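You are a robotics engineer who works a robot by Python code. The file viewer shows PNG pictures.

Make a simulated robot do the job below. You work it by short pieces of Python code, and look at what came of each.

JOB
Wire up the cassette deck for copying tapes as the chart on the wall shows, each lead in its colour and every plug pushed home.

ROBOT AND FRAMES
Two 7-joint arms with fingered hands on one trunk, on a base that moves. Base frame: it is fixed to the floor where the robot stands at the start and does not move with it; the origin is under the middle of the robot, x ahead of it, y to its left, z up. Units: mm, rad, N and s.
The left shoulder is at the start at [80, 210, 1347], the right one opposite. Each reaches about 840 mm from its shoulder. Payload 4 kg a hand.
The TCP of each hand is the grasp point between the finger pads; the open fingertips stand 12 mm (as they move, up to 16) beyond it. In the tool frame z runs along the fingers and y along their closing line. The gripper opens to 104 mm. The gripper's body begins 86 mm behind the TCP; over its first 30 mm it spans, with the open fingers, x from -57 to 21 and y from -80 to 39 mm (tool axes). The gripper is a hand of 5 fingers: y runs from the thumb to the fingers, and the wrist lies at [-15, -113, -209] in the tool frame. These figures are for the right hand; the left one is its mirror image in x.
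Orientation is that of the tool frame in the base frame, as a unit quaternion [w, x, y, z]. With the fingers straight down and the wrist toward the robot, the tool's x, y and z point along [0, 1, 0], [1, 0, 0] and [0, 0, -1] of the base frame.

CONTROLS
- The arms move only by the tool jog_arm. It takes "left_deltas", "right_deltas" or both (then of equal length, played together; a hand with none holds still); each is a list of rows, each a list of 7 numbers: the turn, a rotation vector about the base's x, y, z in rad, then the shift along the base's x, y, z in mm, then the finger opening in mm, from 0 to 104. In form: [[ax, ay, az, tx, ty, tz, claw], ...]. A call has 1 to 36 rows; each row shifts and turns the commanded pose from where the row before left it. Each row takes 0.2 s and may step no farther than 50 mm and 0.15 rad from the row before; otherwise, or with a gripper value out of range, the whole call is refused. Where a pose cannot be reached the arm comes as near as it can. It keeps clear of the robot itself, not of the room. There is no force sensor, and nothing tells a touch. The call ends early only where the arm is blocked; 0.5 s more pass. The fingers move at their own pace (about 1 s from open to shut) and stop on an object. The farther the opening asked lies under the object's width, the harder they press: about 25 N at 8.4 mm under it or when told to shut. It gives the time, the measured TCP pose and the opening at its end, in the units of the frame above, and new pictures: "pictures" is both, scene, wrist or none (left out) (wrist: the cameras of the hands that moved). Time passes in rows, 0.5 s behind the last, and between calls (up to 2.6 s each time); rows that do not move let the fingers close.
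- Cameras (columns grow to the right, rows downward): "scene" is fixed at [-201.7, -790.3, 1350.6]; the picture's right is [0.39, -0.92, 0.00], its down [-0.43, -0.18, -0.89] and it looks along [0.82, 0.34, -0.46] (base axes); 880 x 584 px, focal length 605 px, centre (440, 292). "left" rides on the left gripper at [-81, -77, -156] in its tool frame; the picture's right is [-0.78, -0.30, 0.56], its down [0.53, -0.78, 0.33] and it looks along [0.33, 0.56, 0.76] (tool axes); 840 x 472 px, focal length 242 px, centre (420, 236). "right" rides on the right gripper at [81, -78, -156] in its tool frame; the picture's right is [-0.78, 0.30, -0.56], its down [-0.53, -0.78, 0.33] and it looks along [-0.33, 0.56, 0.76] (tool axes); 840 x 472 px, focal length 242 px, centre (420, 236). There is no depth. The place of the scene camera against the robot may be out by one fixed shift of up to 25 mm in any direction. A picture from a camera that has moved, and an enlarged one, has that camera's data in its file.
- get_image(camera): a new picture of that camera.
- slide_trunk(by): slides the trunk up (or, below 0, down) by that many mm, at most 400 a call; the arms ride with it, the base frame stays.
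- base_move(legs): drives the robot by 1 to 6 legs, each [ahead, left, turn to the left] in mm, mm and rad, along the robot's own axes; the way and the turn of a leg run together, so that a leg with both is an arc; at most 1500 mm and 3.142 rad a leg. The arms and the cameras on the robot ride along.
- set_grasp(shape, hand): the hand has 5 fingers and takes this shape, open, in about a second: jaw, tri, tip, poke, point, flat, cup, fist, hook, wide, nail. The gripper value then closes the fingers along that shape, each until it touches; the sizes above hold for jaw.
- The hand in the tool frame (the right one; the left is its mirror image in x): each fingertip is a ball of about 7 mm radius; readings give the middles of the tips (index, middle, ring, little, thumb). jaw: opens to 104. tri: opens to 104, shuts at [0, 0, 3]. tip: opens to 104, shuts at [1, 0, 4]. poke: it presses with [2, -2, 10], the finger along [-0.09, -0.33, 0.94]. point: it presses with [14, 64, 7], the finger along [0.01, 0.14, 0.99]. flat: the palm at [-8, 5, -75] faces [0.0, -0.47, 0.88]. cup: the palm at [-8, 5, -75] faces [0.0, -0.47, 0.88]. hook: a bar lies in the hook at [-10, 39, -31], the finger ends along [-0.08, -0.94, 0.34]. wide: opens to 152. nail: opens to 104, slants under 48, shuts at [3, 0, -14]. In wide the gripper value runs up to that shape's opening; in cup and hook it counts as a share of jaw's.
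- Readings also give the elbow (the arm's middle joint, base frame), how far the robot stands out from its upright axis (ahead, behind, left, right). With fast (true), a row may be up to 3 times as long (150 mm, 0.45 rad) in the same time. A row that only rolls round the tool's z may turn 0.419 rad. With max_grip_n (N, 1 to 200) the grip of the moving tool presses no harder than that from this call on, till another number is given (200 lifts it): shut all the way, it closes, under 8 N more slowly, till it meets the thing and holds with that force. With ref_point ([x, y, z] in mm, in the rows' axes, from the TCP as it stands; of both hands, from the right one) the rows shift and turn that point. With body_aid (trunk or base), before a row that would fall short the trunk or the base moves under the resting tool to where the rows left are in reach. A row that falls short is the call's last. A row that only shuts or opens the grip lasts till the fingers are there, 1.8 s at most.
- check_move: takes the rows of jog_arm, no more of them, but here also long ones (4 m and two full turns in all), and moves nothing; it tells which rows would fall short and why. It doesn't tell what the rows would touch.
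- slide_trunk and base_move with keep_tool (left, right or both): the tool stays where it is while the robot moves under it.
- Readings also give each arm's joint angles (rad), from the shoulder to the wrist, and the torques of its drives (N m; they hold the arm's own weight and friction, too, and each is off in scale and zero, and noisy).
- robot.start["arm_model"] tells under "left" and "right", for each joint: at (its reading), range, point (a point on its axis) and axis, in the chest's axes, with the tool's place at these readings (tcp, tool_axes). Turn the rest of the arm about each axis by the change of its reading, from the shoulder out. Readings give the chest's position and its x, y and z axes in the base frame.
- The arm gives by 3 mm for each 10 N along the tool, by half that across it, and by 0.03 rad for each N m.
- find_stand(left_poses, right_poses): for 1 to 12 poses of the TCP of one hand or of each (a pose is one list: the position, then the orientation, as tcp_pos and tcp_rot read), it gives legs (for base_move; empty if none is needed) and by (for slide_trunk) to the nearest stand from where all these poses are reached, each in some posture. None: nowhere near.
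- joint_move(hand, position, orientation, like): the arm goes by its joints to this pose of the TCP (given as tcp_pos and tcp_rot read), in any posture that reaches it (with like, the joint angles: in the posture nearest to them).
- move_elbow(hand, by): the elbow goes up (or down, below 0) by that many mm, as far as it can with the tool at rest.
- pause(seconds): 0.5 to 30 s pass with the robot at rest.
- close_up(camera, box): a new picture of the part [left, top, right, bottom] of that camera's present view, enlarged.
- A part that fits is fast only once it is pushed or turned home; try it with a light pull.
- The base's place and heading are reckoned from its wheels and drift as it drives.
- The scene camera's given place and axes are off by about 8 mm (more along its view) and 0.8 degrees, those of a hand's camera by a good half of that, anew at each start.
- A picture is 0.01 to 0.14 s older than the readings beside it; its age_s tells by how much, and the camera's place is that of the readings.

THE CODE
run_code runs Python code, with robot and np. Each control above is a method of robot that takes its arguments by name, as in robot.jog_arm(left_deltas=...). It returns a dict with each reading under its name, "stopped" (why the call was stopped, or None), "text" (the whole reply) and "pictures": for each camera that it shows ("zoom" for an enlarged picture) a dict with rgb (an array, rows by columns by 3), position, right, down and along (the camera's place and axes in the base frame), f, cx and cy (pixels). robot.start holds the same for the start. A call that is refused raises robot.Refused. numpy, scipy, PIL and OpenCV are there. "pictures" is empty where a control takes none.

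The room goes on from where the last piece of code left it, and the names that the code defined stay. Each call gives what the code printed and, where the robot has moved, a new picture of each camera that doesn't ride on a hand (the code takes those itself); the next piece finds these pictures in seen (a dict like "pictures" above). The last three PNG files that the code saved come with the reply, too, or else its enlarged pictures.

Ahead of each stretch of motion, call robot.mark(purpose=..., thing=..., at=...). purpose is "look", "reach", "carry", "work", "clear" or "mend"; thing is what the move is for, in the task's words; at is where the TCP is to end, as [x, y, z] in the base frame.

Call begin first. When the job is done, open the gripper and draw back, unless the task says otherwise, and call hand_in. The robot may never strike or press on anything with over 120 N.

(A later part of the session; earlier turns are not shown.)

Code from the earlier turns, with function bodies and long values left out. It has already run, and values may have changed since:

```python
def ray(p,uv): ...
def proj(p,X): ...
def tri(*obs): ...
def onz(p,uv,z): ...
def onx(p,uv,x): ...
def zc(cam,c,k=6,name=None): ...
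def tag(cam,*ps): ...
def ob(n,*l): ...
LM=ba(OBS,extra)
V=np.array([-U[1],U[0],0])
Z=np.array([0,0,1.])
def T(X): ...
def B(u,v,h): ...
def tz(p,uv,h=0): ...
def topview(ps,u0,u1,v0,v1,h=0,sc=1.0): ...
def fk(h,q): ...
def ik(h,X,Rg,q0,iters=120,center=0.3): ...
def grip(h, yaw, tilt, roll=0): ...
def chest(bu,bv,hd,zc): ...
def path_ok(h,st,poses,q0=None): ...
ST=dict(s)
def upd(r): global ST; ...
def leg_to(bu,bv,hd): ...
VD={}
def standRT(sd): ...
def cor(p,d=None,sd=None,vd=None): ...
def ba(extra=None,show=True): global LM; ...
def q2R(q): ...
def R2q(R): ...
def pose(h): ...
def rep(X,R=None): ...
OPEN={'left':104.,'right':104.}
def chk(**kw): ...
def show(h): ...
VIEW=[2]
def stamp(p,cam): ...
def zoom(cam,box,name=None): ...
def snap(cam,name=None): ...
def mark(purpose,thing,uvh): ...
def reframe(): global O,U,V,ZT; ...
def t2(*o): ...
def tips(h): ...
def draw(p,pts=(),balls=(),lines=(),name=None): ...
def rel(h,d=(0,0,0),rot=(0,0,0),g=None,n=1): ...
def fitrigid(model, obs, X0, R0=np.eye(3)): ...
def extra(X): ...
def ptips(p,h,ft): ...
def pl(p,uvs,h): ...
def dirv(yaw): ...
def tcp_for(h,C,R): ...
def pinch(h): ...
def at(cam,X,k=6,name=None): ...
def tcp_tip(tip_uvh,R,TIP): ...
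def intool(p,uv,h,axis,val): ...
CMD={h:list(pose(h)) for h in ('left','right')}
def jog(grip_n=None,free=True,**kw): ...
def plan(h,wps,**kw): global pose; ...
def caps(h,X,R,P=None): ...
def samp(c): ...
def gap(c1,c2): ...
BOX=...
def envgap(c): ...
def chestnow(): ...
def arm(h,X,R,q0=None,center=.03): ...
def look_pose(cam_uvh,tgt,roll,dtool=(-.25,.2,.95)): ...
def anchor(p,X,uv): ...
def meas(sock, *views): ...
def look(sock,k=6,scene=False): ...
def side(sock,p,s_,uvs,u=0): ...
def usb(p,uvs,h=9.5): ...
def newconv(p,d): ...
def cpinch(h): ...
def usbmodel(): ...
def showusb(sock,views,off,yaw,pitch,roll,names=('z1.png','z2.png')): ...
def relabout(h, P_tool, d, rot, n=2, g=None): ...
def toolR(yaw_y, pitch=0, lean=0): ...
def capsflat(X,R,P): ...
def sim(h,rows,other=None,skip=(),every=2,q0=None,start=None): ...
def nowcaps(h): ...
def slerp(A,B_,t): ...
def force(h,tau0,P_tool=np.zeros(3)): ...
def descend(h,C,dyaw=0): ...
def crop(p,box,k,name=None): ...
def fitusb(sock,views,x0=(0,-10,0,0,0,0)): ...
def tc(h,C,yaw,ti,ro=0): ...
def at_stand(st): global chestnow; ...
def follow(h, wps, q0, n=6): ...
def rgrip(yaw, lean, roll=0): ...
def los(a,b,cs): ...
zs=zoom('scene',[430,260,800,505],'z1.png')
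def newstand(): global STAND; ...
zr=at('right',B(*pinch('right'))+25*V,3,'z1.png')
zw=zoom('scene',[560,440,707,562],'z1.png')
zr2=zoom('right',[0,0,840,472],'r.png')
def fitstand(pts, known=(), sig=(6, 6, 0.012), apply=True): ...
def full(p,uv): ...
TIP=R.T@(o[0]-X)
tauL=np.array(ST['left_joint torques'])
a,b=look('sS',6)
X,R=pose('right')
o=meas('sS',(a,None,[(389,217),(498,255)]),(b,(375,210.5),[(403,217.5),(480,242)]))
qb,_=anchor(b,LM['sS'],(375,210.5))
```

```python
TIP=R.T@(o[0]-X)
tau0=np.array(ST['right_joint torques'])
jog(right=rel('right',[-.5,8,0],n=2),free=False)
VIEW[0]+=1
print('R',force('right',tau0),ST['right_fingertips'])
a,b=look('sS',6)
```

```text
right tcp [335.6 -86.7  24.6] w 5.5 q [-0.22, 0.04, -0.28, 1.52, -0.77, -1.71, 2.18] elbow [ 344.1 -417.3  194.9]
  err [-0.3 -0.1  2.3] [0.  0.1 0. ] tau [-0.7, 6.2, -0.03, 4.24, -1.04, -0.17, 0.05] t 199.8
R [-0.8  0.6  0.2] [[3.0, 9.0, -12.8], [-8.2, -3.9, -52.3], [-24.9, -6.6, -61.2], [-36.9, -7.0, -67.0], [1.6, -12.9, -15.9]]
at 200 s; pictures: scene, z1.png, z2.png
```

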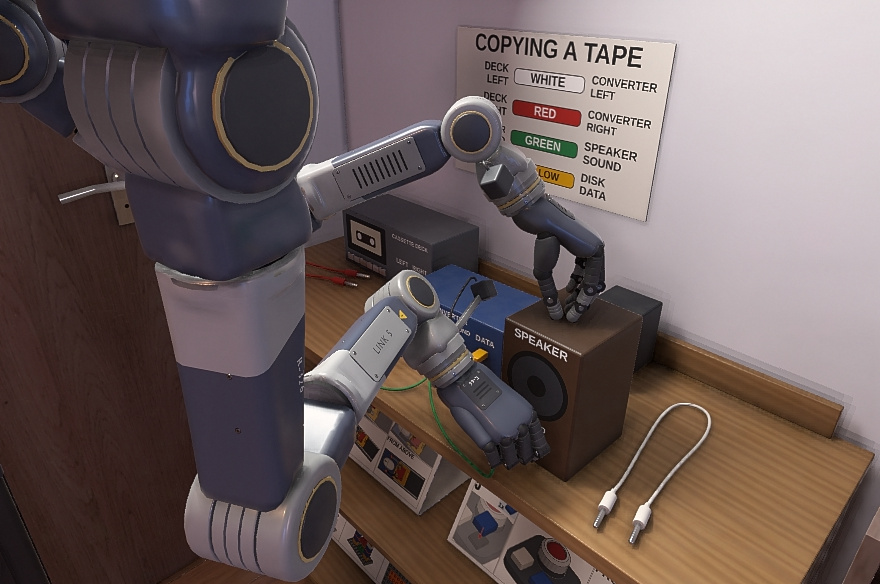

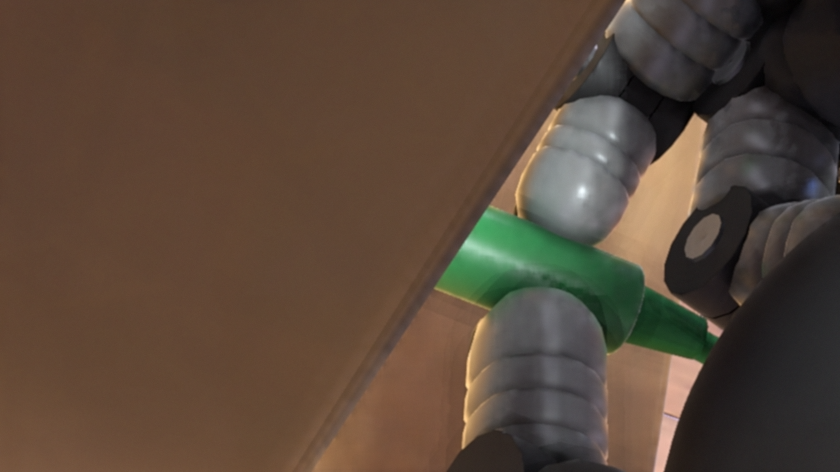

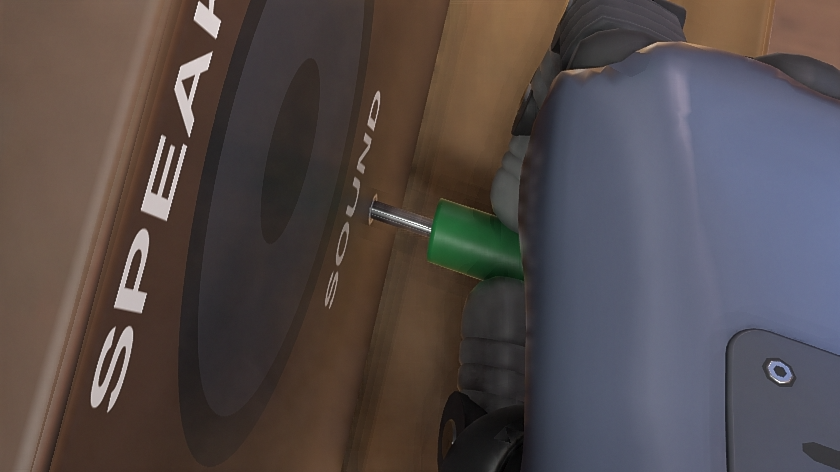

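```python
jog(right=rel('right',g=0),grip_n=25,free=False)
jog(right=rel('right',[0,2,-.3],n=1)+rel('right',[0,12,0],n=3),left=rel('left',[0,0,-4])+rel('left',n=3),free=False)
VIEW[0]+=1
print('R',force('right',tau0),'L',force('left',tauL),ST['right_fingertips'])
a=at('right',B(*pinch('right')),6,'z1.png');b=at('left',LM['sS']-8*V,6,'z2.png')
```

```text
right tcp [335.7 -86.7  24.3] w 5.2 q [-0.22, 0.04, -0.28, 1.52, -0.77, -1.71, 2.18] elbow [ 344.1 -417.3  194.9]
  err [-0.2 -0.1  2. ] [0.  0.1 0. ] tau [-0.39, 6.19, 0.1, 4.9, -1.19, 0.11, 0.05] t 200.5
right tcp [336.2 -75.3  23.6] w 4.7 q [-0.22, 0.08, -0.28, 1.47, -0.76, -1.71, 2.18] elbow [ 339.3 -406.6  194.3]
left tcp [328.8 -13.6 197.5] w 1.4 q [-0.55, 0.78, -0.27, 1.21, 0.3, -1.3, 0.01] elbow [  10.6 -243.8  264.4]
  err [ 0.3 -2.6  1.6] [-0.  -0.3 -0. ] tau [-0.18, 10.12, 0.22, 5.33, -1.64, 1.57, 0.19] t 201.8
  err [-0.3  0.4 13.5] [ 1.3 -0.7 -0.2] tau [-0.71, 2.77, -0.73, -2.16, -0.07, -1.57, 0.06] t 201.8
R [-0.4  9.4 -0.7] L [  2.   -0.6 -19.9] [[4.1, 8.1, -14.5], [-8.5, -2.5, -58.5], [-24.8, -3.9, -65.8], [-37.1, -4.9, -70.9], [2.2, -12.5, -14.9]]
at 202 s; pictures: scene, z1.png, z2.png
```

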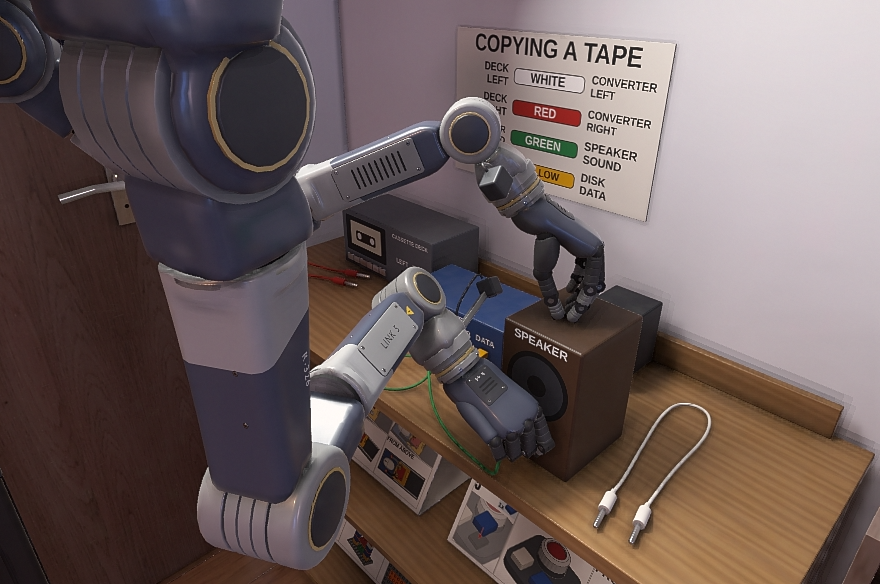

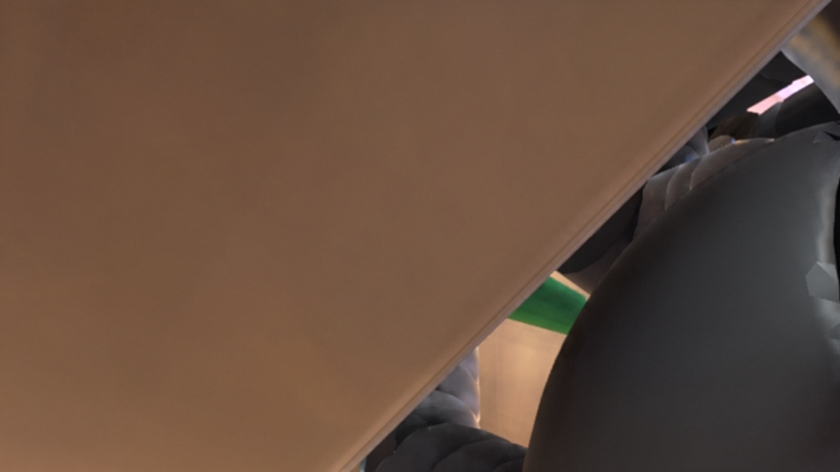

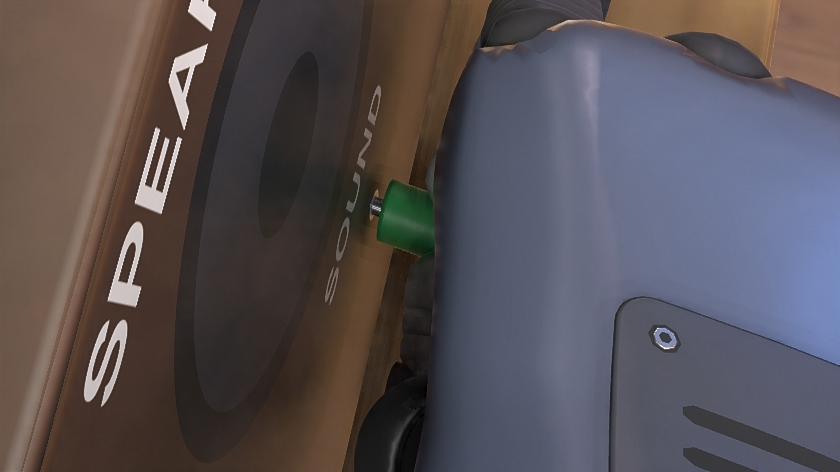

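```python
jog(right=rel('right',[0,-2.5,0],g=18)+rel('right',g=18),free=False)
jog(right=rel('right',[0,-21.5,0],n=2),free=False)
VIEW[0]+=1
print(pinch('right'),ST['right_fingertips'])
a=at('right',B(*pinch('right')),6,'z1.png');b=at('left',LM['sS']-8*V,6,'z2.png')
```

```text
right tcp [335.8 -73.5  23.8] w 18.5 q [-0.22, 0.08, -0.28, 1.48, -0.76, -1.7, 2.17] elbow [ 339.3 -406.6  194.3]
  err [-0.2  1.6  1.8] [ 0.  -0.1 -0. ] tau [-0.34, 5.76, 0.17, 4.6, -1.03, -0.24, 0.0] t 203.5
right tcp [335.8 -95.6  22.1] w 18.2 q [-0.23, 0.01, -0.28, 1.54, -0.77, -1.71, 2.19] elbow [ 342.5 -423.5  190.4]
  err [-0.1  1.   0.1] [ 0.  -0.1 -0. ] tau [-0.26, 5.42, 0.16, 4.44, -1.01, -0.23, 0.01] t 205.1
[ 334.1 -100.3   35.1] [[3.2, 15.9, -14.8], [-8.3, -3.3, -46.2], [-25.7, -7.0, -56.2], [-35.4, -8.7, -61.8], [1.7, -17.7, -15.4]]
at 205 s; pictures: scene, z1.png, z2.png
```

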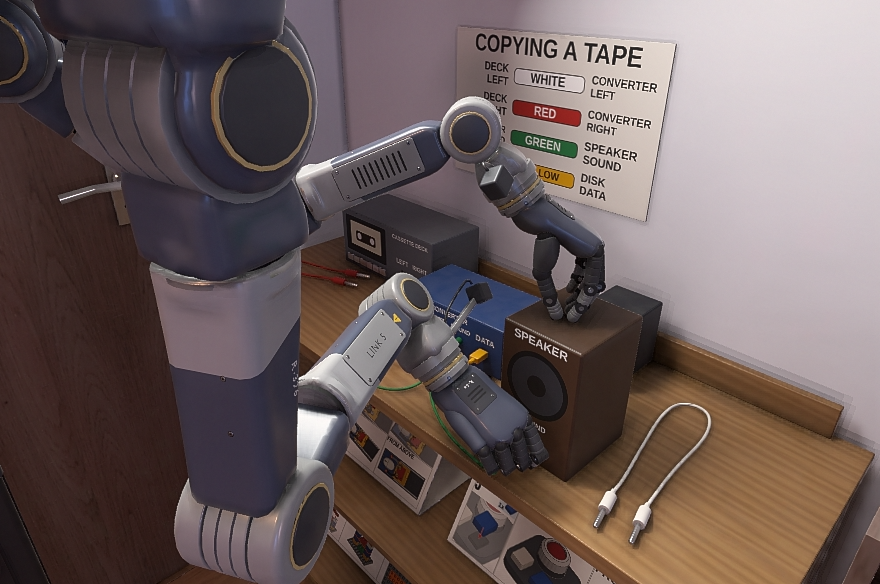

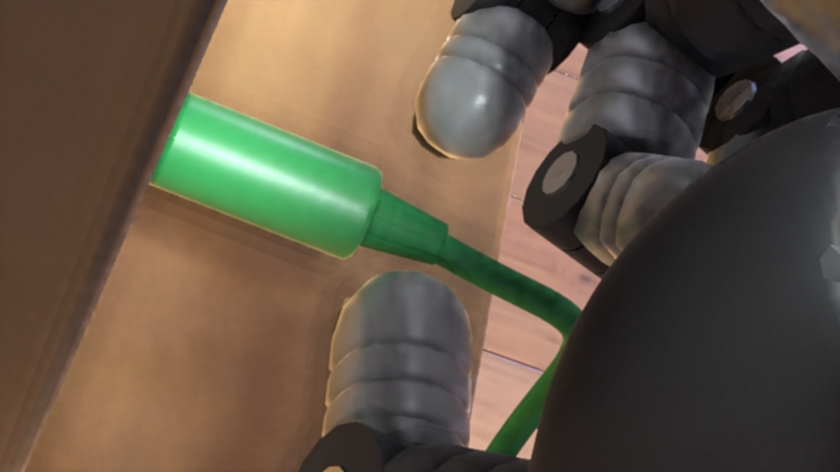

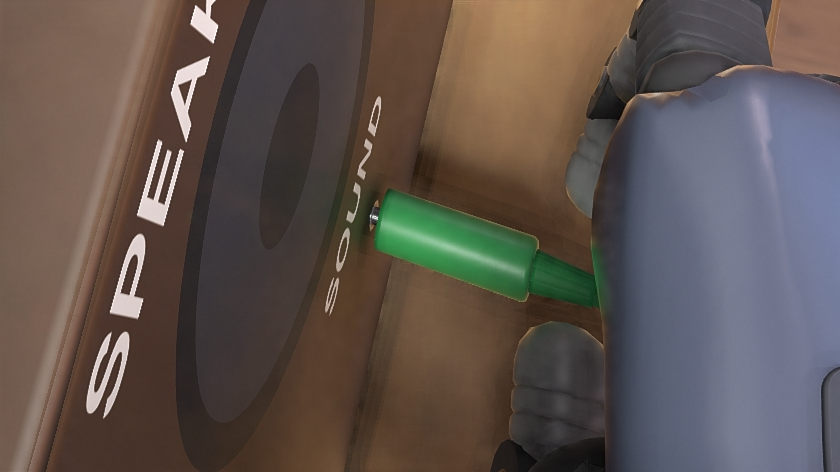

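```python
jog(right=rel('right',[0,0,1],g=0)+rel('right',g=0),grip_n=22,free=False)
tau0=np.array(ST['right_joint torques'])
jog(right=rel('right',[0,13,1],n=3),free=False)
VIEW[0]+=1
print('R',force('right',tau0),'L',force('left',tauL),ST['right_fingertips'])
a=at('right',B(*pinch('right')),6,'z1.png');b=at('left',LM['sS']-8*V,6,'z2.png')
```

```text
right tcp [336.  -95.3  24.9] w 2.7 q [-0.23, 0.02, -0.28, 1.53, -0.77, -1.72, 2.19] elbow [ 346.4 -426.1  192. ]
  err [0.1 1.3 1.9] [-0.  -0.2 -0. ] tau [-0.36, 4.96, 0.06, 4.66, -0.96, -0.11, -0.04] t 206.0
right tcp [338.3 -92.1  23.4] w 0.2 q [-0.22, 0.04, -0.28, 1.51, -0.76, -1.72, 2.18] elbow [ 343.4 -419.8  193. ]
  err [ 2.3 -8.5 -0.6] [-0.6 -0.3 -0.2] tau [0.44, 14.27, 0.7, 7.15, -3.14, 3.85, 0.53] t 207.1
R [ 2.2 20.6 -0.4] L [  6.5   0.1 -20.3] [[3.8, 5.2, -15.3], [-7.6, -3.3, -56.4], [-24.8, -6.2, -64.4], [-36.2, -7.5, -68.7], [2.0, -9.8, -14.8]]
at 207 s; pictures: scene, z1.png, z2.png
```

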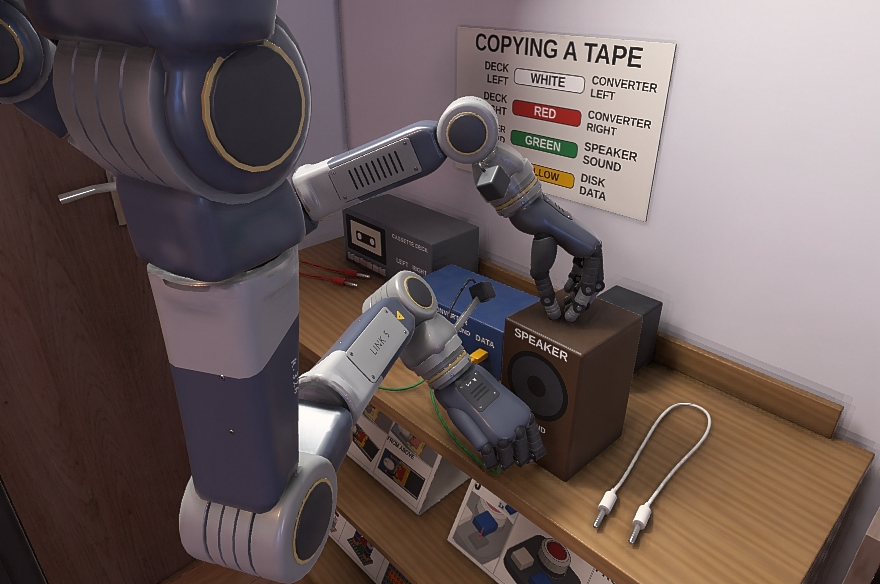

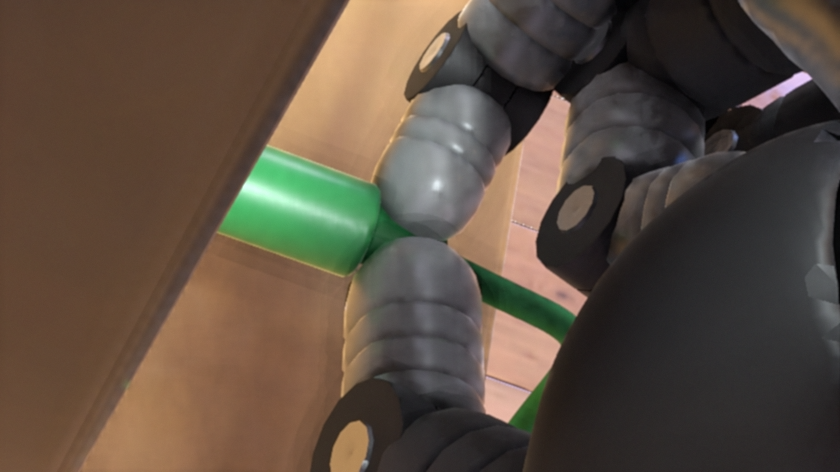

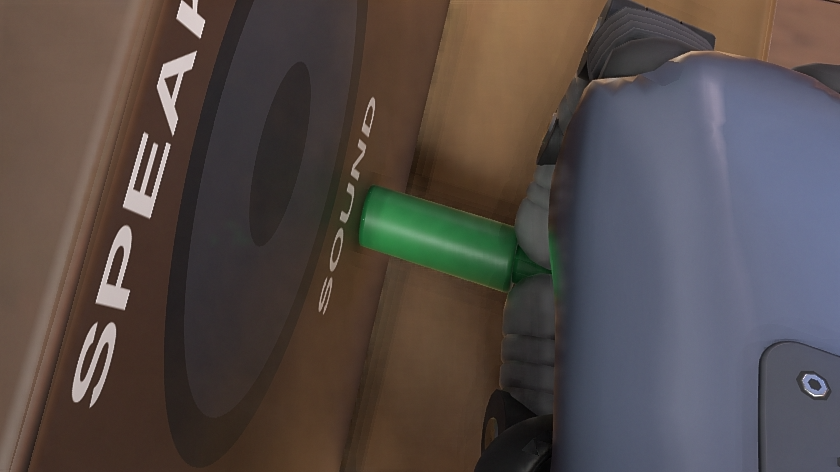

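```python
jog(right=rel('right',[0,-15.5,-1],n=3),free=False)
VIEW[0]+=1
print('R',force('right',tau0),ST['right_fingertips'])
a=at('right',B(*pinch('right')),6,'z1.png');b=at('left',LM['sS']-8*V,6,'z2.png')
```

```text
right tcp [336.2 -93.7  23.5] w 0.2 q [-0.23, 0.02, -0.28, 1.54, -0.77, -1.72, 2.19] elbow [ 343.8 -424.7  190.7]
  err [0.3 5.4 0.5] [ 0.1 -0.2 -0.1] tau [-0.89, 3.77, -0.36, 4.21, -0.49, -1.1, -0.15] t 208.2
R [-1.2 -5.   1.4] [[3.4, 5.0, -13.0], [-8.0, -2.3, -59.1], [-24.6, -4.7, -65.6], [-37.6, -6.6, -70.8], [2.0, -9.8, -14.8]]
at 208 s; pictures: scene, z1.png, z2.png
```

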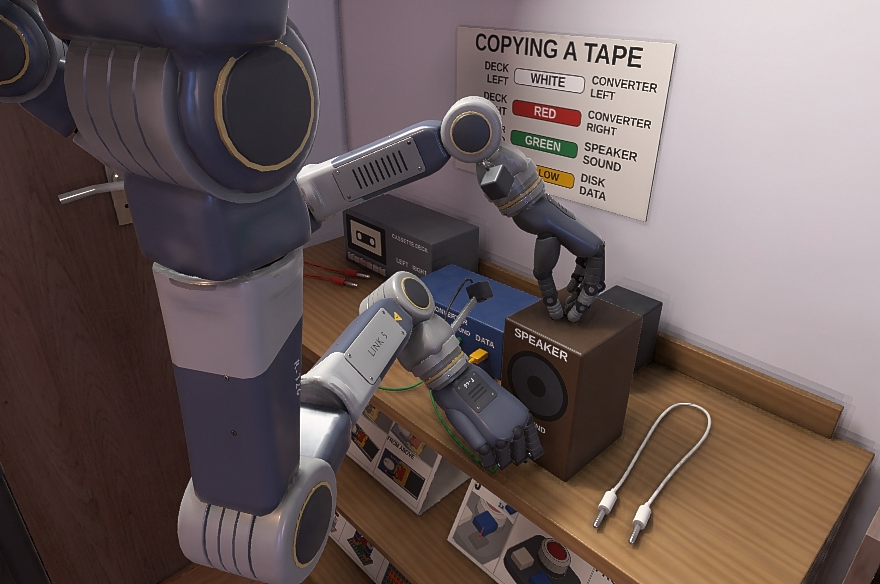

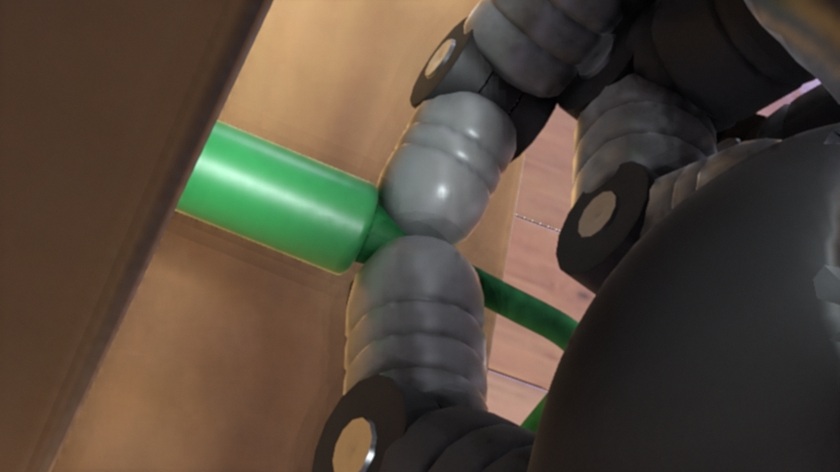

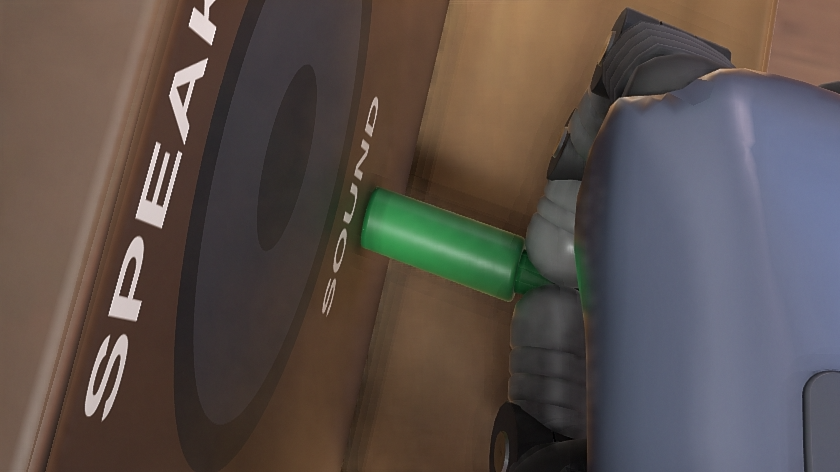

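```python
wp=[[tz(zw,uv,8.5) for uv in l] for l in ([(256,416),(297,335),(335,266),(352,240)],[(428,492),(465,407),(498,332),(513,305)])];print(np.array(wp))
YW=[];CW=[]
for w in wp:
    d=w[0]-w[3];y=np.degrees(np.arctan2(-d[0],d[1]))%360;YW.append(y);c=w[1]-dirv(y)*12;c[2]=0;CW.append(c);print(y,np.linalg.norm(d),c)
print(T(chestnow()[0]))
for zc_ in (1150,1190,1230,1297):
  for bu in (133,200):
    at_stand((bu,-493,0,zc_));dz=0
    Rw=grip('right',YW[0],18);Rw2=grip('right',YW[1],18)
    f=follow('right',[((335,-130,100),grip('right',10,18)),((380,-130,90),grip('right',95,18)),(tcp_for('right',CW[0]+[0,-20,60],Rw),grip('right',170,18)),(tcp_for('right',CW[0],Rw),Rw),(tcp_for('right',CW[1],Rw2),Rw2)],ST['right_joint angles'],n=5)
    print(zc_,bu,[round(float(o[1]),2) for o in f][::2],f[-6][0].round(2).tolist(),T(f[-6][3][3]).round(),T(f[-6][3][6]).round())
at_stand(None)
```

```text
[[[ 451.5 -101.4    8.5]
  [ 444.7  -73.4    8.5]
  [ 439.1  -47.6    8.5]
  [ 437.4  -37.     8.5]]

 [[ 490.6  -91.5    8.5]
  [ 484.   -63.6    8.5]
  [ 477.8  -37.3    8.5]
  [ 476.   -27.     8.5]]]
192.3488276181628 65.9967986859804 [442.1 -61.7   0. ]
192.73530480496078 66.11810228353787 [481.3 -51.9   0. ]
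[ 135.3 -496.9  492.2]
1150 133 [0.02, 0.11, 0.03, 0.08, 0.24, 0.2, 0.18, 0.17, 0.15, 0.14] [0.89, 1.1, -1.36, 0.93, 1.67, -1.84, -1.61] [ 560. -264.  207.] [500.   9. 128.]
1150 200 [-1.0, 0.11, 0.1, 0.02, 0.23, 0.24, 0.23, 0.21, 0.2, 0.18] [0.82, 1.03, -1.31, 1.06, 1.63, -1.8, -1.44] [ 608. -257.  187.] [499.   9. 128.]
1190 133 [0.21, 0.17, 0.2, 0.02, 0.19, 0.21, 0.2, 0.2, 0.19, 0.18] [0.85, 1.03, -1.32, 0.83, 1.57, -1.81, -1.7] [ 545. -262.  227.] [499.   9. 128.]
1190 200 [0.03, 0.17, 0.29, 0.04, 0.11, 0.25, 0.24, 0.24, 0.23, 0.21] [0.79, 0.95, -1.27, 0.97, 1.53, -1.77, -1.52] [ 592. -260.  206.] [499.   9. 128.]
1230 133 [0.31, 0.25, 0.38, 0.02, 0.09, 0.21, 0.21, 0.22, 0.22, 0.21] [0.78, 0.95, -1.21, 0.71, 1.44, -1.78, -1.79] [ 524. -258.  246.] [499.   9. 128.]
1230 200 [0.19, 0.25, 0.37, 0.14, 0.03, 0.23, 0.24, 0.25, 0.24, 0.23] [0.72, 0.86, -1.15, 0.86, 1.38, -1.76, -1.62] [ 569. -261.  224.] [499.   9. 128.]
1297 133 [0.48, 0.43, 0.62, 0.1, -1.0, 0.05, 0.11, 0.22, 0.21, -1.0] [0.45, 0.82, -0.21, 0.37, 0.55, -1.79, -2.09] [ 436. -232.  274.] [499.   9. 128.]
1297 200 [0.43, 0.43, 0.53, 0.32, 0.02, 0.02, 0.08, 0.16, 0.18, 0.2] [0.23, 0.69, 0.13, 0.58, 0.34, -1.84, -1.99] [ 447. -244.  250.] [499.   9. 128.]
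at 208 s; pictures: none, as the robot has not moved
```

```python
zcv=zoom('scene',[390,255,560,385],'z1.png')
BOX['conv']=(-30,190,34,164,0,88)
at_stand((135,-497,0,1190))
Ri=grip('right',3,12,-3)
fr=follow('right',[((300,-130,100),grip('right',40,12)),(tcp_for('right',(55,-35,37),Ri),Ri),(tcp_for('right',(55,12,37),Ri),Ri)],[0,.3,0,1.6,-.6,-1.5,1.2],n=3)
print([(round(float(o[1]),2),T(o[3][3]).round().tolist()) for o in fr],T(fr[-1][2][4][0]),T(fr[-1][2][1][0]))
res=[]
for yy in (80,95,110):
  for pp in (15,30,45):
    for ln in (0,10,20):
        R=toolR(yy,pp,ln);f=follow('left',[((100,100,260),toolR(70,20,10)),((55,178,68),R)],ST['left_joint angles'],n=3);q,m,c,P=f[-1]
        eg=envgap(c);res.append((round(min(gap(c,o[2]) for o in fr[2:])),round(float(m),2),(yy,pp,ln),round(eg['deck']),round(eg['wall']),T(c[4][0]).round().tolist(),T(P[3]).round().tolist()))
at_stand(None)
for r in sorted(res,key=lambda r:-r[0]): print(r)
```

```text
[(0.02, [296.0, -384.0, 91.0]), (0.08, [201.0, -372.0, 126.0]), (0.14, [133.0, -321.0, 195.0]), (0.17, [131.0, -308.0, 205.0]), (0.2, [129.0, -294.0, 217.0]), (0.24, [129.0, -279.0, 230.0])] [-33.3  57.6 188.6] [-64.3 -49.1 218.6]
(104, -1.0, (110, 45, 0), -42, -30, [-128.0, 158.0, 123.0], [-97.0, -126.0, 446.0])
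(82, -1.0, (110, 45, 10), -42, 4, [-126.0, 130.0, 112.0], [-114.0, -123.0, 407.0])
(72, -1.0, (110, 30, 0), -4, -21, [-109.0, 152.0, 164.0], [-85.0, -123.0, 434.0])
(60, -1.0, (95, 45, 0), -42, 27, [-117.0, 112.0, 123.0], [-124.0, -123.0, 381.0])
(59, -1.0, (110, 30, 10), -5, 13, [-111.0, 125.0, 150.0], [-99.0, -120.0, 396.0])
(47, -1.0, (110, 45, 20), -45, 40, [-120.0, 104.0, 97.0], [-124.0, -124.0, 366.0])
(44, -1.0, (110, 15, 0), 31, -8, [-81.0, 141.0, 198.0], [-66.0, -122.0, 423.0])
(35, -1.0, (95, 30, 0), -7, 29, [-97.0, 110.0, 164.0], [-107.0, -121.0, 377.0])
(29, -1.0, (110, 30, 20), -10, 48, [-109.0, 100.0, 132.0], [-110.0, -123.0, 353.0])
(26, -1.0, (110, 15, 10), 27, 26, [-86.0, 116.0, 183.0], [-80.0, -119.0, 383.0])
(23, -1.0, (95, 45, 10), -42, 54, [-108.0, 85.0, 112.0], [-129.0, -128.0, 336.0])
(7, -1.0, (95, 15, 0), 27, 33, [-67.0, 107.0, 198.0], [-85.0, -120.0, 373.0])
(-1, -1.0, (95, 30, 10), -7, 53, [-91.0, 84.0, 150.0], [-112.0, -129.0, 318.0])
(-5, -1.0, (110, 15, 20), 22, 55, [-89.0, 93.0, 163.0], [-95.0, -127.0, 320.0])
(-6, -1.0, (80, 45, 0), -42, 55, [-94.0, 69.0, 123.0], [-128.0, -137.0, 298.0])
(-12, -1.0, (95, 15, 10), 27, 50, [-65.0, 81.0, 183.0], [-93.0, -128.0, 317.0])
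(-26, -1.0, (95, 45, 20), -45, 60, [-95.0, 61.0, 97.0], [-125.0, -145.0, 275.0])
(-28, 0.49, (80, 45, 20), -41, 62, [-60.0, 26.0, 97.0], [-100.0, -210.0, 172.0])
(-29, -1.0, (80, 15, 0), 25, 52, [-45.0, 78.0, 198.0], [-93.0, -132.0, 301.0])
(-30, -1.0, (80, 30, 0), -8, 54, [-74.0, 73.0, 164.0], [-111.0, -138.0, 287.0])
(-46, 0.68, (80, 30, 20), -9, 61, [-48.0, 28.0, 132.0], [-98.0, -212.0, 170.0])
(-48, -1.0, (80, 45, 10), -42, 58, [-78.0, 46.0, 112.0], [-116.0, -161.0, 238.0])
(-52, 0.07, (95, 30, 20), -11, 60, [-83.0, 60.0, 132.0], [-111.0, -153.0, 253.0])
(-57, 0.38, (80, 30, 10), -7, 57, [-62.0, 49.0, 150.0], [-104.0, -176.0, 212.0])
(-69, 0.41, (95, 15, 20), 22, 61, [-62.0, 58.0, 163.0], [-101.0, -166.0, 227.0])
(-76, 0.5, (80, 15, 10), 27, 56, [-36.0, 53.0, 183.0], [-96.0, -171.0, 218.0])
(-77, 0.77, (80, 15, 20), 24, 60, [-27.0, 32.0, 163.0], [-95.0, -202.0, 179.0])
at 208 s; pictures: z1.png
```

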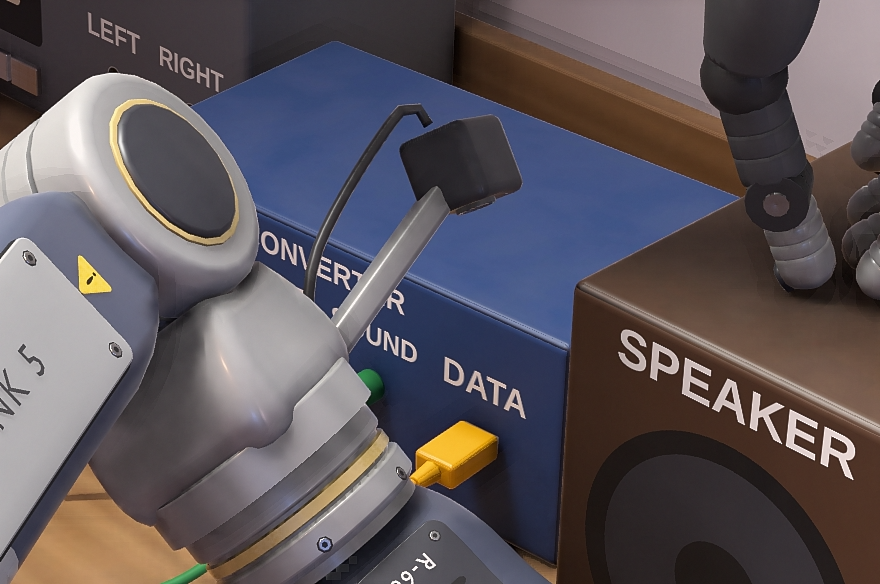

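```python
res=[]
for zc_,bu in ((1200,135),(1250,135),(1200,60)):
  at_stand((bu,-497,0,zc_))
  Ri=grip('right',3,12,0)
  fr=follow('right',[((300,-130,100),grip('right',40,12)),(tcp_for('right',(55,-25,37),Ri),Ri),(tcp_for('right',(55,12,37),Ri),Ri)],[0,.3,0,1.6,-.6,-1.5,1.2],n=2)
  cs=[fr[1][2],fr[3][2]];res=[]
  for yy in (-30,0,30,60,90,110):
    for pp in (0,15,30):
      for ln in (-10,10):
        R=toolR(yy,pp,ln);X=B(55,130,92);best=None
        for q3 in (-.6,0,.6,1.2):
            q,e,m,P=arm('left',X,R,q0=[0,.8,q3,.8,-q3,-1.2,(45-yy)/57],center=0)
            if e>.01 or m<.1: continue
            c=caps('left',X,R,P);g_=min(gap(c,o) for o in cs);eg=envgap(c);g_=min(g_,eg['deck']+10,eg['wall'])
            if best is None or g_>best[0]: best=(round(g_),round(float(m),2),(yy,pp,ln),T(c[4][0]).round().tolist(),T(P[3]).round().tolist(),q.round(1).tolist())
        if best: res.append(best)
  print(zc_,bu,round(fr[-1][1],2),fr[-1][0].round(1))
  for r in sorted(res,key=lambda r:-r[0])[:5]: print('  ',r)
at_stand(None)
```

```text
1200 135 0.22 [-0.9  1.   0.3  0.5 -0.9 -1.8  2.3]
   (-16, 0.33, (110, 0, 10), [-55.0, 56.0, 232.0], [13.0, -143.0, 321.0], [-0.2, 1.3, 1.3, 0.4, -0.6, -1.7, -2.2])
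   (-26, 0.73, (60, 30, -10), [-50.0, 9.0, 198.0], [-139.0, -224.0, 176.0], [0.3, 0.8, -0.3, 0.8, 1.4, -1.3, -1.2])
   (-26, 0.53, (90, 30, 10), [-82.0, 23.0, 174.0], [-134.0, -192.0, 208.0], [0.2, 1.0, -0.3, 0.6, 1.4, -1.5, -1.7])
   (-41, 0.45, (60, 0, -10), [14.0, 45.0, 260.0], [43.0, -162.0, 298.0], [-0.4, 1.3, 1.3, 0.7, -0.5, -1.6, -1.3])
   (-42, 0.67, (60, 15, -10), [-21.0, 25.0, 234.0], [-135.0, -200.0, 199.0], [0.2, 0.9, -0.4, 0.8, 1.2, -1.3, -1.0])
1250 135 0.25 [-0.8  1.  -0.2  0.3 -0.4 -1.7  2.5]
   (-11, 0.27, (110, 0, 10), [-55.0, 56.0, 232.0], [-6.0, -143.0, 353.0], [-0.2, 1.3, 1.3, 0.3, -0.6, -1.6, -2.2])
   (-26, 0.66, (60, 30, -10), [-50.0, 9.0, 198.0], [-134.0, -226.0, 223.0], [0.3, 0.8, -0.3, 0.7, 1.4, -1.2, -1.4])
   (-28, 0.36, (90, 30, 10), [-82.0, 23.0, 174.0], [-128.0, -188.0, 261.0], [0.2, 1.0, -0.3, 0.4, 1.4, -1.4, -1.9])
   (-31, 0.56, (60, 0, -10), [14.0, 45.0, 260.0], [30.0, -164.0, 329.0], [-0.3, 1.2, 1.3, 0.6, -0.4, -1.4, -1.4])
   (-37, 0.48, (90, 0, 10), [-23.0, 23.0, 232.0], [44.0, -173.0, 323.0], [-0.4, 1.2, 1.3, 0.7, -0.4, -1.5, -2.0])
1200 60 0.2 [-0.9  0.8  0.4  0.9 -1.  -1.8  2.1]
   (-1, 0.59, (90, 30, 10), [-82.0, 23.0, 174.0], [-178.0, -190.0, 203.0], [0.1, 0.9, -0.3, 0.6, 1.4, -1.3, -1.7])
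   (-17, 0.32, (110, 0, 10), [-55.0, 56.0, 232.0], [-39.0, -150.0, 325.0], [-0.3, 1.4, 1.3, 0.3, -0.6, -1.6, -2.0])
   (-20, 0.78, (60, 15, -10), [-21.0, 25.0, 234.0], [-179.0, -194.0, 200.0], [0.1, 0.9, -0.4, 0.8, 1.1, -1.2, -0.9])
   (-23, 0.66, (90, 15, 10), [-56.0, 23.0, 207.0], [-173.0, -181.0, 215.0], [0.1, 1.0, -0.4, 0.7, 1.2, -1.3, -1.5])
   (-26, 0.72, (60, 30, -10), [-50.0, 9.0, 198.0], [-132.0, -223.0, 169.0], [-0.1, 0.8, 0.2, 0.9, 1.0, -1.3, -1.2])
at 208 s; pictures: none, as the robot has not moved
```

```python
Rw=grip('right',YW[0],12);Xw=tcp_for('right',CW[0]+[0,0,24],Rw);print(Xw)
OPEN['right']=25.
def wpath(hh,vv=-140,uu=400):
    return plan('right',[((338,-112,60),None,None,.6),((365,vv,80),grip('right',45,12),None),((uu+20,vv+10,90),grip('right',115,6),None),(Xw+[15,-15,hh-10],grip('right',165,8),None),(Xw+[0,0,hh],Rw,None)])
for hh in (107,40):
    r1=wpath(hh);sim('right',r1);chk(right=r1);print(len(r1))
OPEN['right']=0.
```

```text
[442.6 -65.1  10.4]
gaps {'table': 14, 'spk': 2} other 1000000000 margin -1 q [-1.85, -1.13, 1.59, 1.07, 1.8, -1.66, -1.65] elbow [ 608.5 -357.8  365.4]
every row is in reach
right fingertips at the last pose, as now bent (base frame): [[339.0, -768.0, 936.0], [359.0, -779.0, 978.0], [376.0, -786.0, 981.0], [388.0, -789.0, 984.0], [339.0, -783.0, 938.0]]
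28
gaps {'table': 14, 'spk': 2} other 1000000000 margin -1 q [0.55, 0.7, -0.24, 0.83, 0.63, -1.99, -1.98] elbow [ 437.8 -266.3  250.4]
every row is in reach
right fingertips at the last pose, as now bent (base frame): [[339.0, -768.0, 869.0], [359.0, -779.0, 912.0], [376.0, -786.0, 914.0], [388.0, -789.0, 917.0], [339.0, -783.0, 871.0]]
28
at 208 s; pictures: scene
```

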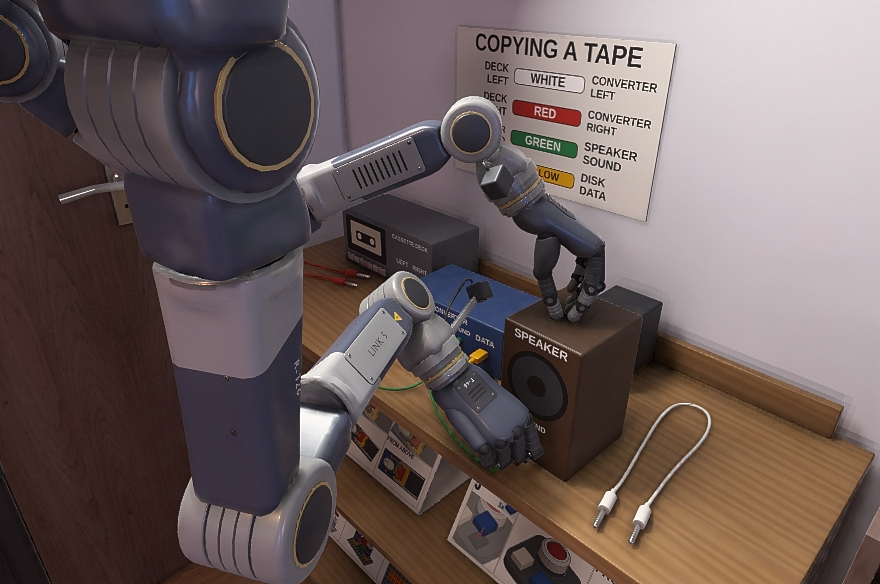

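```python
at_stand((135,-497,0,1220))
Ri=grip('right',3,12,-3)
fr=follow('right',[((400,-135,90),grip('right',120,10)),((250,-125,90),grip('right',55,12)),(tcp_for('right',(55,-45,45),Ri),Ri),(tcp_for('right',(55,12,37),Ri),Ri)],[0,.3,0,1.6,-.6,-1.5,.2],n=3)
print([(round(float(o[1]),2),T(o[2][1][0]).round().tolist()) for o in fr])
Sc=B(55,34,40);res=[]
for tu in (120,200,280):
  for tv in (60,120,170):
    for th in (250,320,390):
      for (yy,pp,ln) in ((45,0,0),(45,-12,0),(70,-10,0),(60,0,-15)):
        R=toolR(yy,pp,ln);X=B(tu,tv,th);q,e,m,P=arm('left',X,R,q0=[-.3,1.3,0,.7,.3,-1.4,(45-yy)/57],center=.02)
        if e>.01: continue
        c=caps('left',X,R,P);cam=c[4][0];d=R.T@(Sc-cam);d/=np.linalg.norm(d)
        px=(420+242*(d@[-.78,-.3,.56])/(d@[.33,.56,.76]),236+242*(d@[.53,-.78,.33])/(d@[.33,.56,.76]))
        res.append((round(min(gap(c,o[2]) for o in fr)),round(float(m),2),(tu,tv,th,yy,pp,ln),T(cam).round().tolist(),np.round(px).tolist(),round(los(cam,Sc-8*V,[fr[-3][2][i] for i in (0,1,4,5)])),round(envgap(c)['wall'])))
at_stand(None)
for r in sorted(res,key=lambda r:-r[0]):
    if r[0]>15 and r[1]>.1 and r[4][1]<460: print(r)
```

```text
[(0.36, [419.0, -237.0, 292.0]), (0.27, [328.0, -252.0, 291.0]), (0.37, [233.0, -251.0, 291.0]), (0.08, [128.0, -214.0, 270.0]), (0.03, [28.0, -165.0, 248.0]), (0.11, [-64.0, -106.0, 227.0]), (0.16, [-64.0, -87.0, 224.0]), (0.21, [-64.0, -68.0, 221.0]), (0.28, [-64.0, -49.0, 219.0])]
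(83, 0.31, (200, 120, 390, 45, -12, 0), [226.0, 32.0, 559.0], [533.0, 372.0], 45, 98)
(77, 0.16, (120, 120, 390, 70, -10, 0), [101.0, 27.0, 557.0], [565.0, 317.0], 42, 102)
(77, 0.26, (200, 120, 390, 60, 0, -15), [151.0, 48.0, 562.0], [529.0, 442.0], 45, 90)
(72, 0.34, (200, 170, 390, 45, 0, 0), [202.0, 58.0, 546.0], [596.0, 451.0], 47, 56)
(72, 0.28, (280, 60, 390, 70, -10, 0), [261.0, -33.0, 557.0], [551.0, 419.0], 38, 162)
(65, 0.18, (120, 120, 390, 60, 0, -15), [71.0, 48.0, 562.0], [529.0, 383.0], 44, 90)
(60, 0.26, (280, 60, 390, 45, -12, 0), [306.0, -28.0, 559.0], [489.0, 398.0], 41, 158)
(59, 0.3, (120, 170, 320, 45, -12, 0), [146.0, 82.0, 489.0], [578.0, 351.0], 50, 48)
(58, 0.16, (120, 120, 390, 45, -12, 0), [146.0, 32.0, 559.0], [543.0, 329.0], 43, 98)
(55, 0.38, (120, 170, 390, 45, 0, 0), [122.0, 58.0, 546.0], [608.0, 393.0], 46, 56)
(46, 0.15, (120, 170, 250, 70, -10, 0), [101.0, 77.0, 417.0], [614.0, 326.0], 50, 52)
(42, 0.34, (200, 120, 320, 70, -10, 0), [181.0, 27.0, 487.0], [581.0, 381.0], 44, 102)
(21, 0.31, (200, 120, 390, 45, 0, 0), [202.0, 8.0, 546.0], [557.0, 428.0], 41, 106)
(20, 0.33, (200, 120, 320, 45, -12, 0), [226.0, 32.0, 489.0], [529.0, 387.0], 46, 98)
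(19, 0.18, (120, 120, 320, 70, -10, 0), [101.0, 27.0, 487.0], [566.0, 322.0], 42, 102)
(17, 0.29, (280, 60, 320, 70, -10, 0), [261.0, -33.0, 487.0], [548.0, 441.0], 39, 162)
(16, 0.35, (200, 120, 320, 60, 0, -15), [151.0, 48.0, 492.0], [531.0, 454.0], 46, 90)
at 208 s; pictures: none, as the robot has not moved
```

```python
mark('clear','green lead',(338,-112,60))
jog(right=rel('right',[0,4,0],g=23)+rel('right',g=23),free=False)
CMD['right']=list(pose('right'))
Rw=grip('right',YW[0]+3,12);Xw=tcp_for('right',CW[0]+[7,-4,24],Rw)
r1=plan('right',[((338,-108,55),None,None,.6),((365,-140,80),grip('right',45,12),None),((425,-135,90),grip('right',115,6),None),(Xw+[15,-18,77],grip('right',168,8),None),(Xw+[0,0,77],Rw,None)],w=.145)
l1=plan('left',[((329,-14,235),None,None,.7),((240,90,457),toolR(60,-11,0),None)],n=12);l1+=rel('left',n=len(r1)-len(l1))
print(len(r1));chk(right=r1,left=l1);sim('left',l1)
```

```text
right tcp [333.7 -94.7  24.4] w 23.7 q [-0.23, 0.02, -0.28, 1.53, -0.77, -1.72, 2.19] elbow [ 345.5 -423.   192.9]
  err [-2.2  0.5  1.4] [ 0.1 -0.2 -0.1] tau [-0.08, 4.75, 0.3, 4.7, -1.07, -0.14, -0.02] t 209.3
27
every row is in reach
left fingertips at the last pose, as now bent (base frame): [[556.0, -657.0, 1256.0], [573.0, -654.0, 1256.0], [589.0, -655.0, 1260.0], [605.0, -656.0, 1271.0], [560.0, -638.0, 1260.0]]
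right fingertips at the last pose, as now bent (base frame): [[335.0, -760.0, 905.0], [351.0, -785.0, 939.0], [367.0, -792.0, 941.0], [379.0, -795.0, 945.0], [330.0, -800.0, 906.0]]
gaps {'spk': -18} other 1000000000 margin 0.29 q [-0.44, 1.73, -0.24, 0.35, 0.5, -1.67, -0.46] elbow [  40.9 -150.7  522.4]
at 209 s; pictures: scene
```

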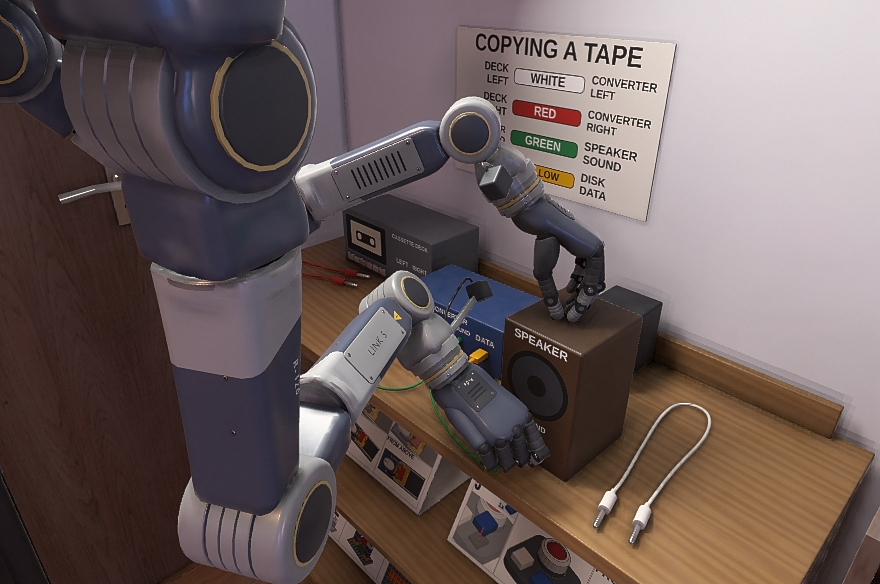

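```python
mark('reach','white lead',Xw)
jog(right=r1,left=l1)
VIEW[0]+=1
zr=at('right',B(*CW[0]),3,'z1.png');zl=at('left',B(*CW[0])+50*Z,3,'z2.png')
```

```text
right tcp [451.2 -68.4  87. ] w 23.4 q [0.78, 0.78, -0.71, 0.94, 1.01, -2.02, -1.84] elbow [ 482.7 -273.5  268.5]
left tcp [241.   90.8 453.7] w 2.2 q [-0.43, 1.69, -0.22, 0.46, 0.48, -1.72, -0.44] elbow [  35.2 -141.8  506.9]
  err [ 1.4  0.6 -0.5] [-0.4  0.1  0.1] tau [-0.04, 11.98, 2.34, 3.57, 0.62, -0.59, 0.02] t 217.0
  err [ 1.   0.8 -3.3] [ 0.2 -0.  -0.3] tau [0.41, 16.34, 1.57, 4.86, 0.32, 0.44, 0.04] t 217.0
at 217 s; pictures: scene, z1.png, z2.png
```

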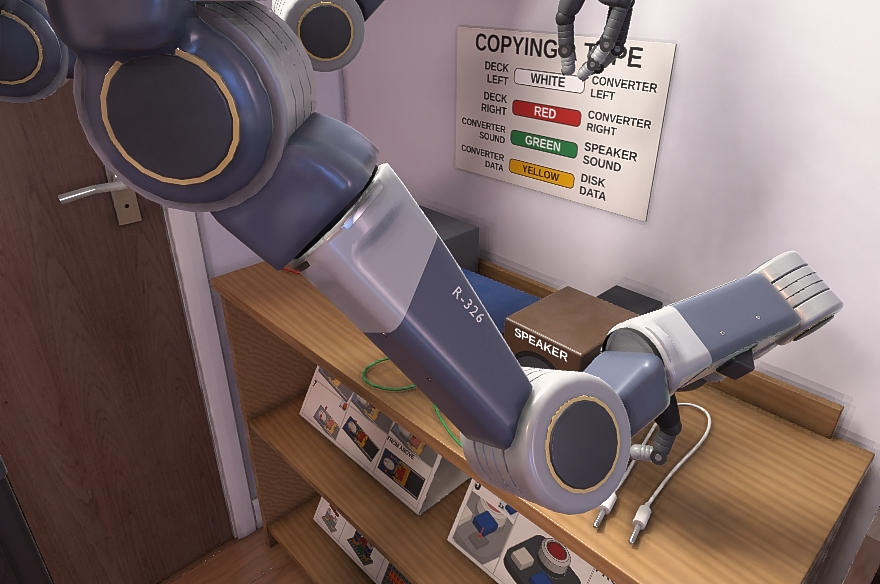

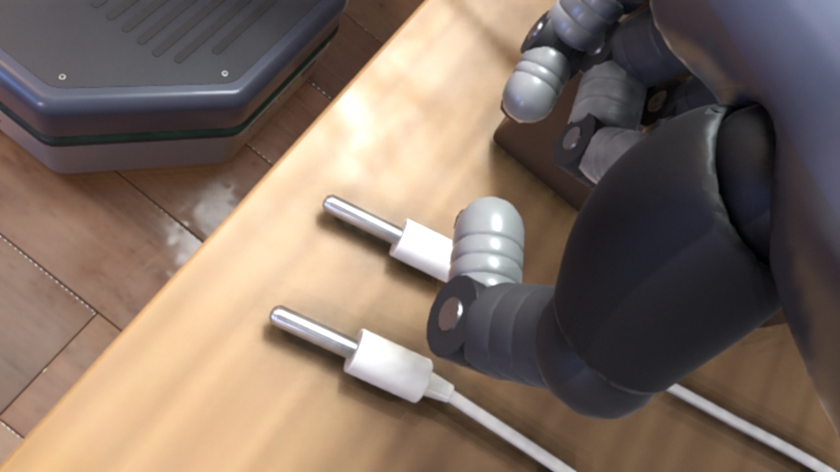

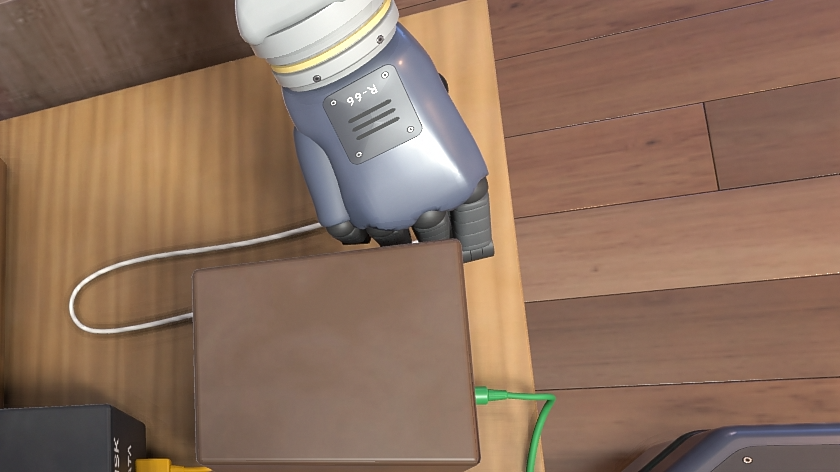

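```python
zs3=zoom('scene',[585,385,732,483],'z1.png')
zr3=at('right',B(*pinch('right')),3.2,'z2.png')
loop=[(436,551),(470,497),(505,440),(545,378),(575,350),(610,343),(645,355),(666,385),(655,420),(620,462),(570,515),(521,578)]
L=np.array([tz(zs,uv,2) for uv in loop]);print(L[:,:2].round().tolist(),np.linalg.norm(np.diff(L,axis=0),axis=1).sum())
print(ST['right_fingertips'])
```

```text
[[434.0, -34.0], [426.0, 13.0], [416.0, 66.0], [405.0, 133.0], [404.0, 170.0], [416.0, 193.0], [436.0, 197.0], [457.0, 179.0], [467.0, 144.0], [469.0, 96.0], [469.0, 39.0], [473.0, -19.0]] 479.69941073127274
[[2.3, 19.5, -13.4], [-8.8, -3.0, -46.7], [-25.2, -6.9, -56.0], [-35.7, -8.1, -62.0], [1.8, -19.5, -15.9]]
at 217 s; pictures: z1.png, z2.png
```

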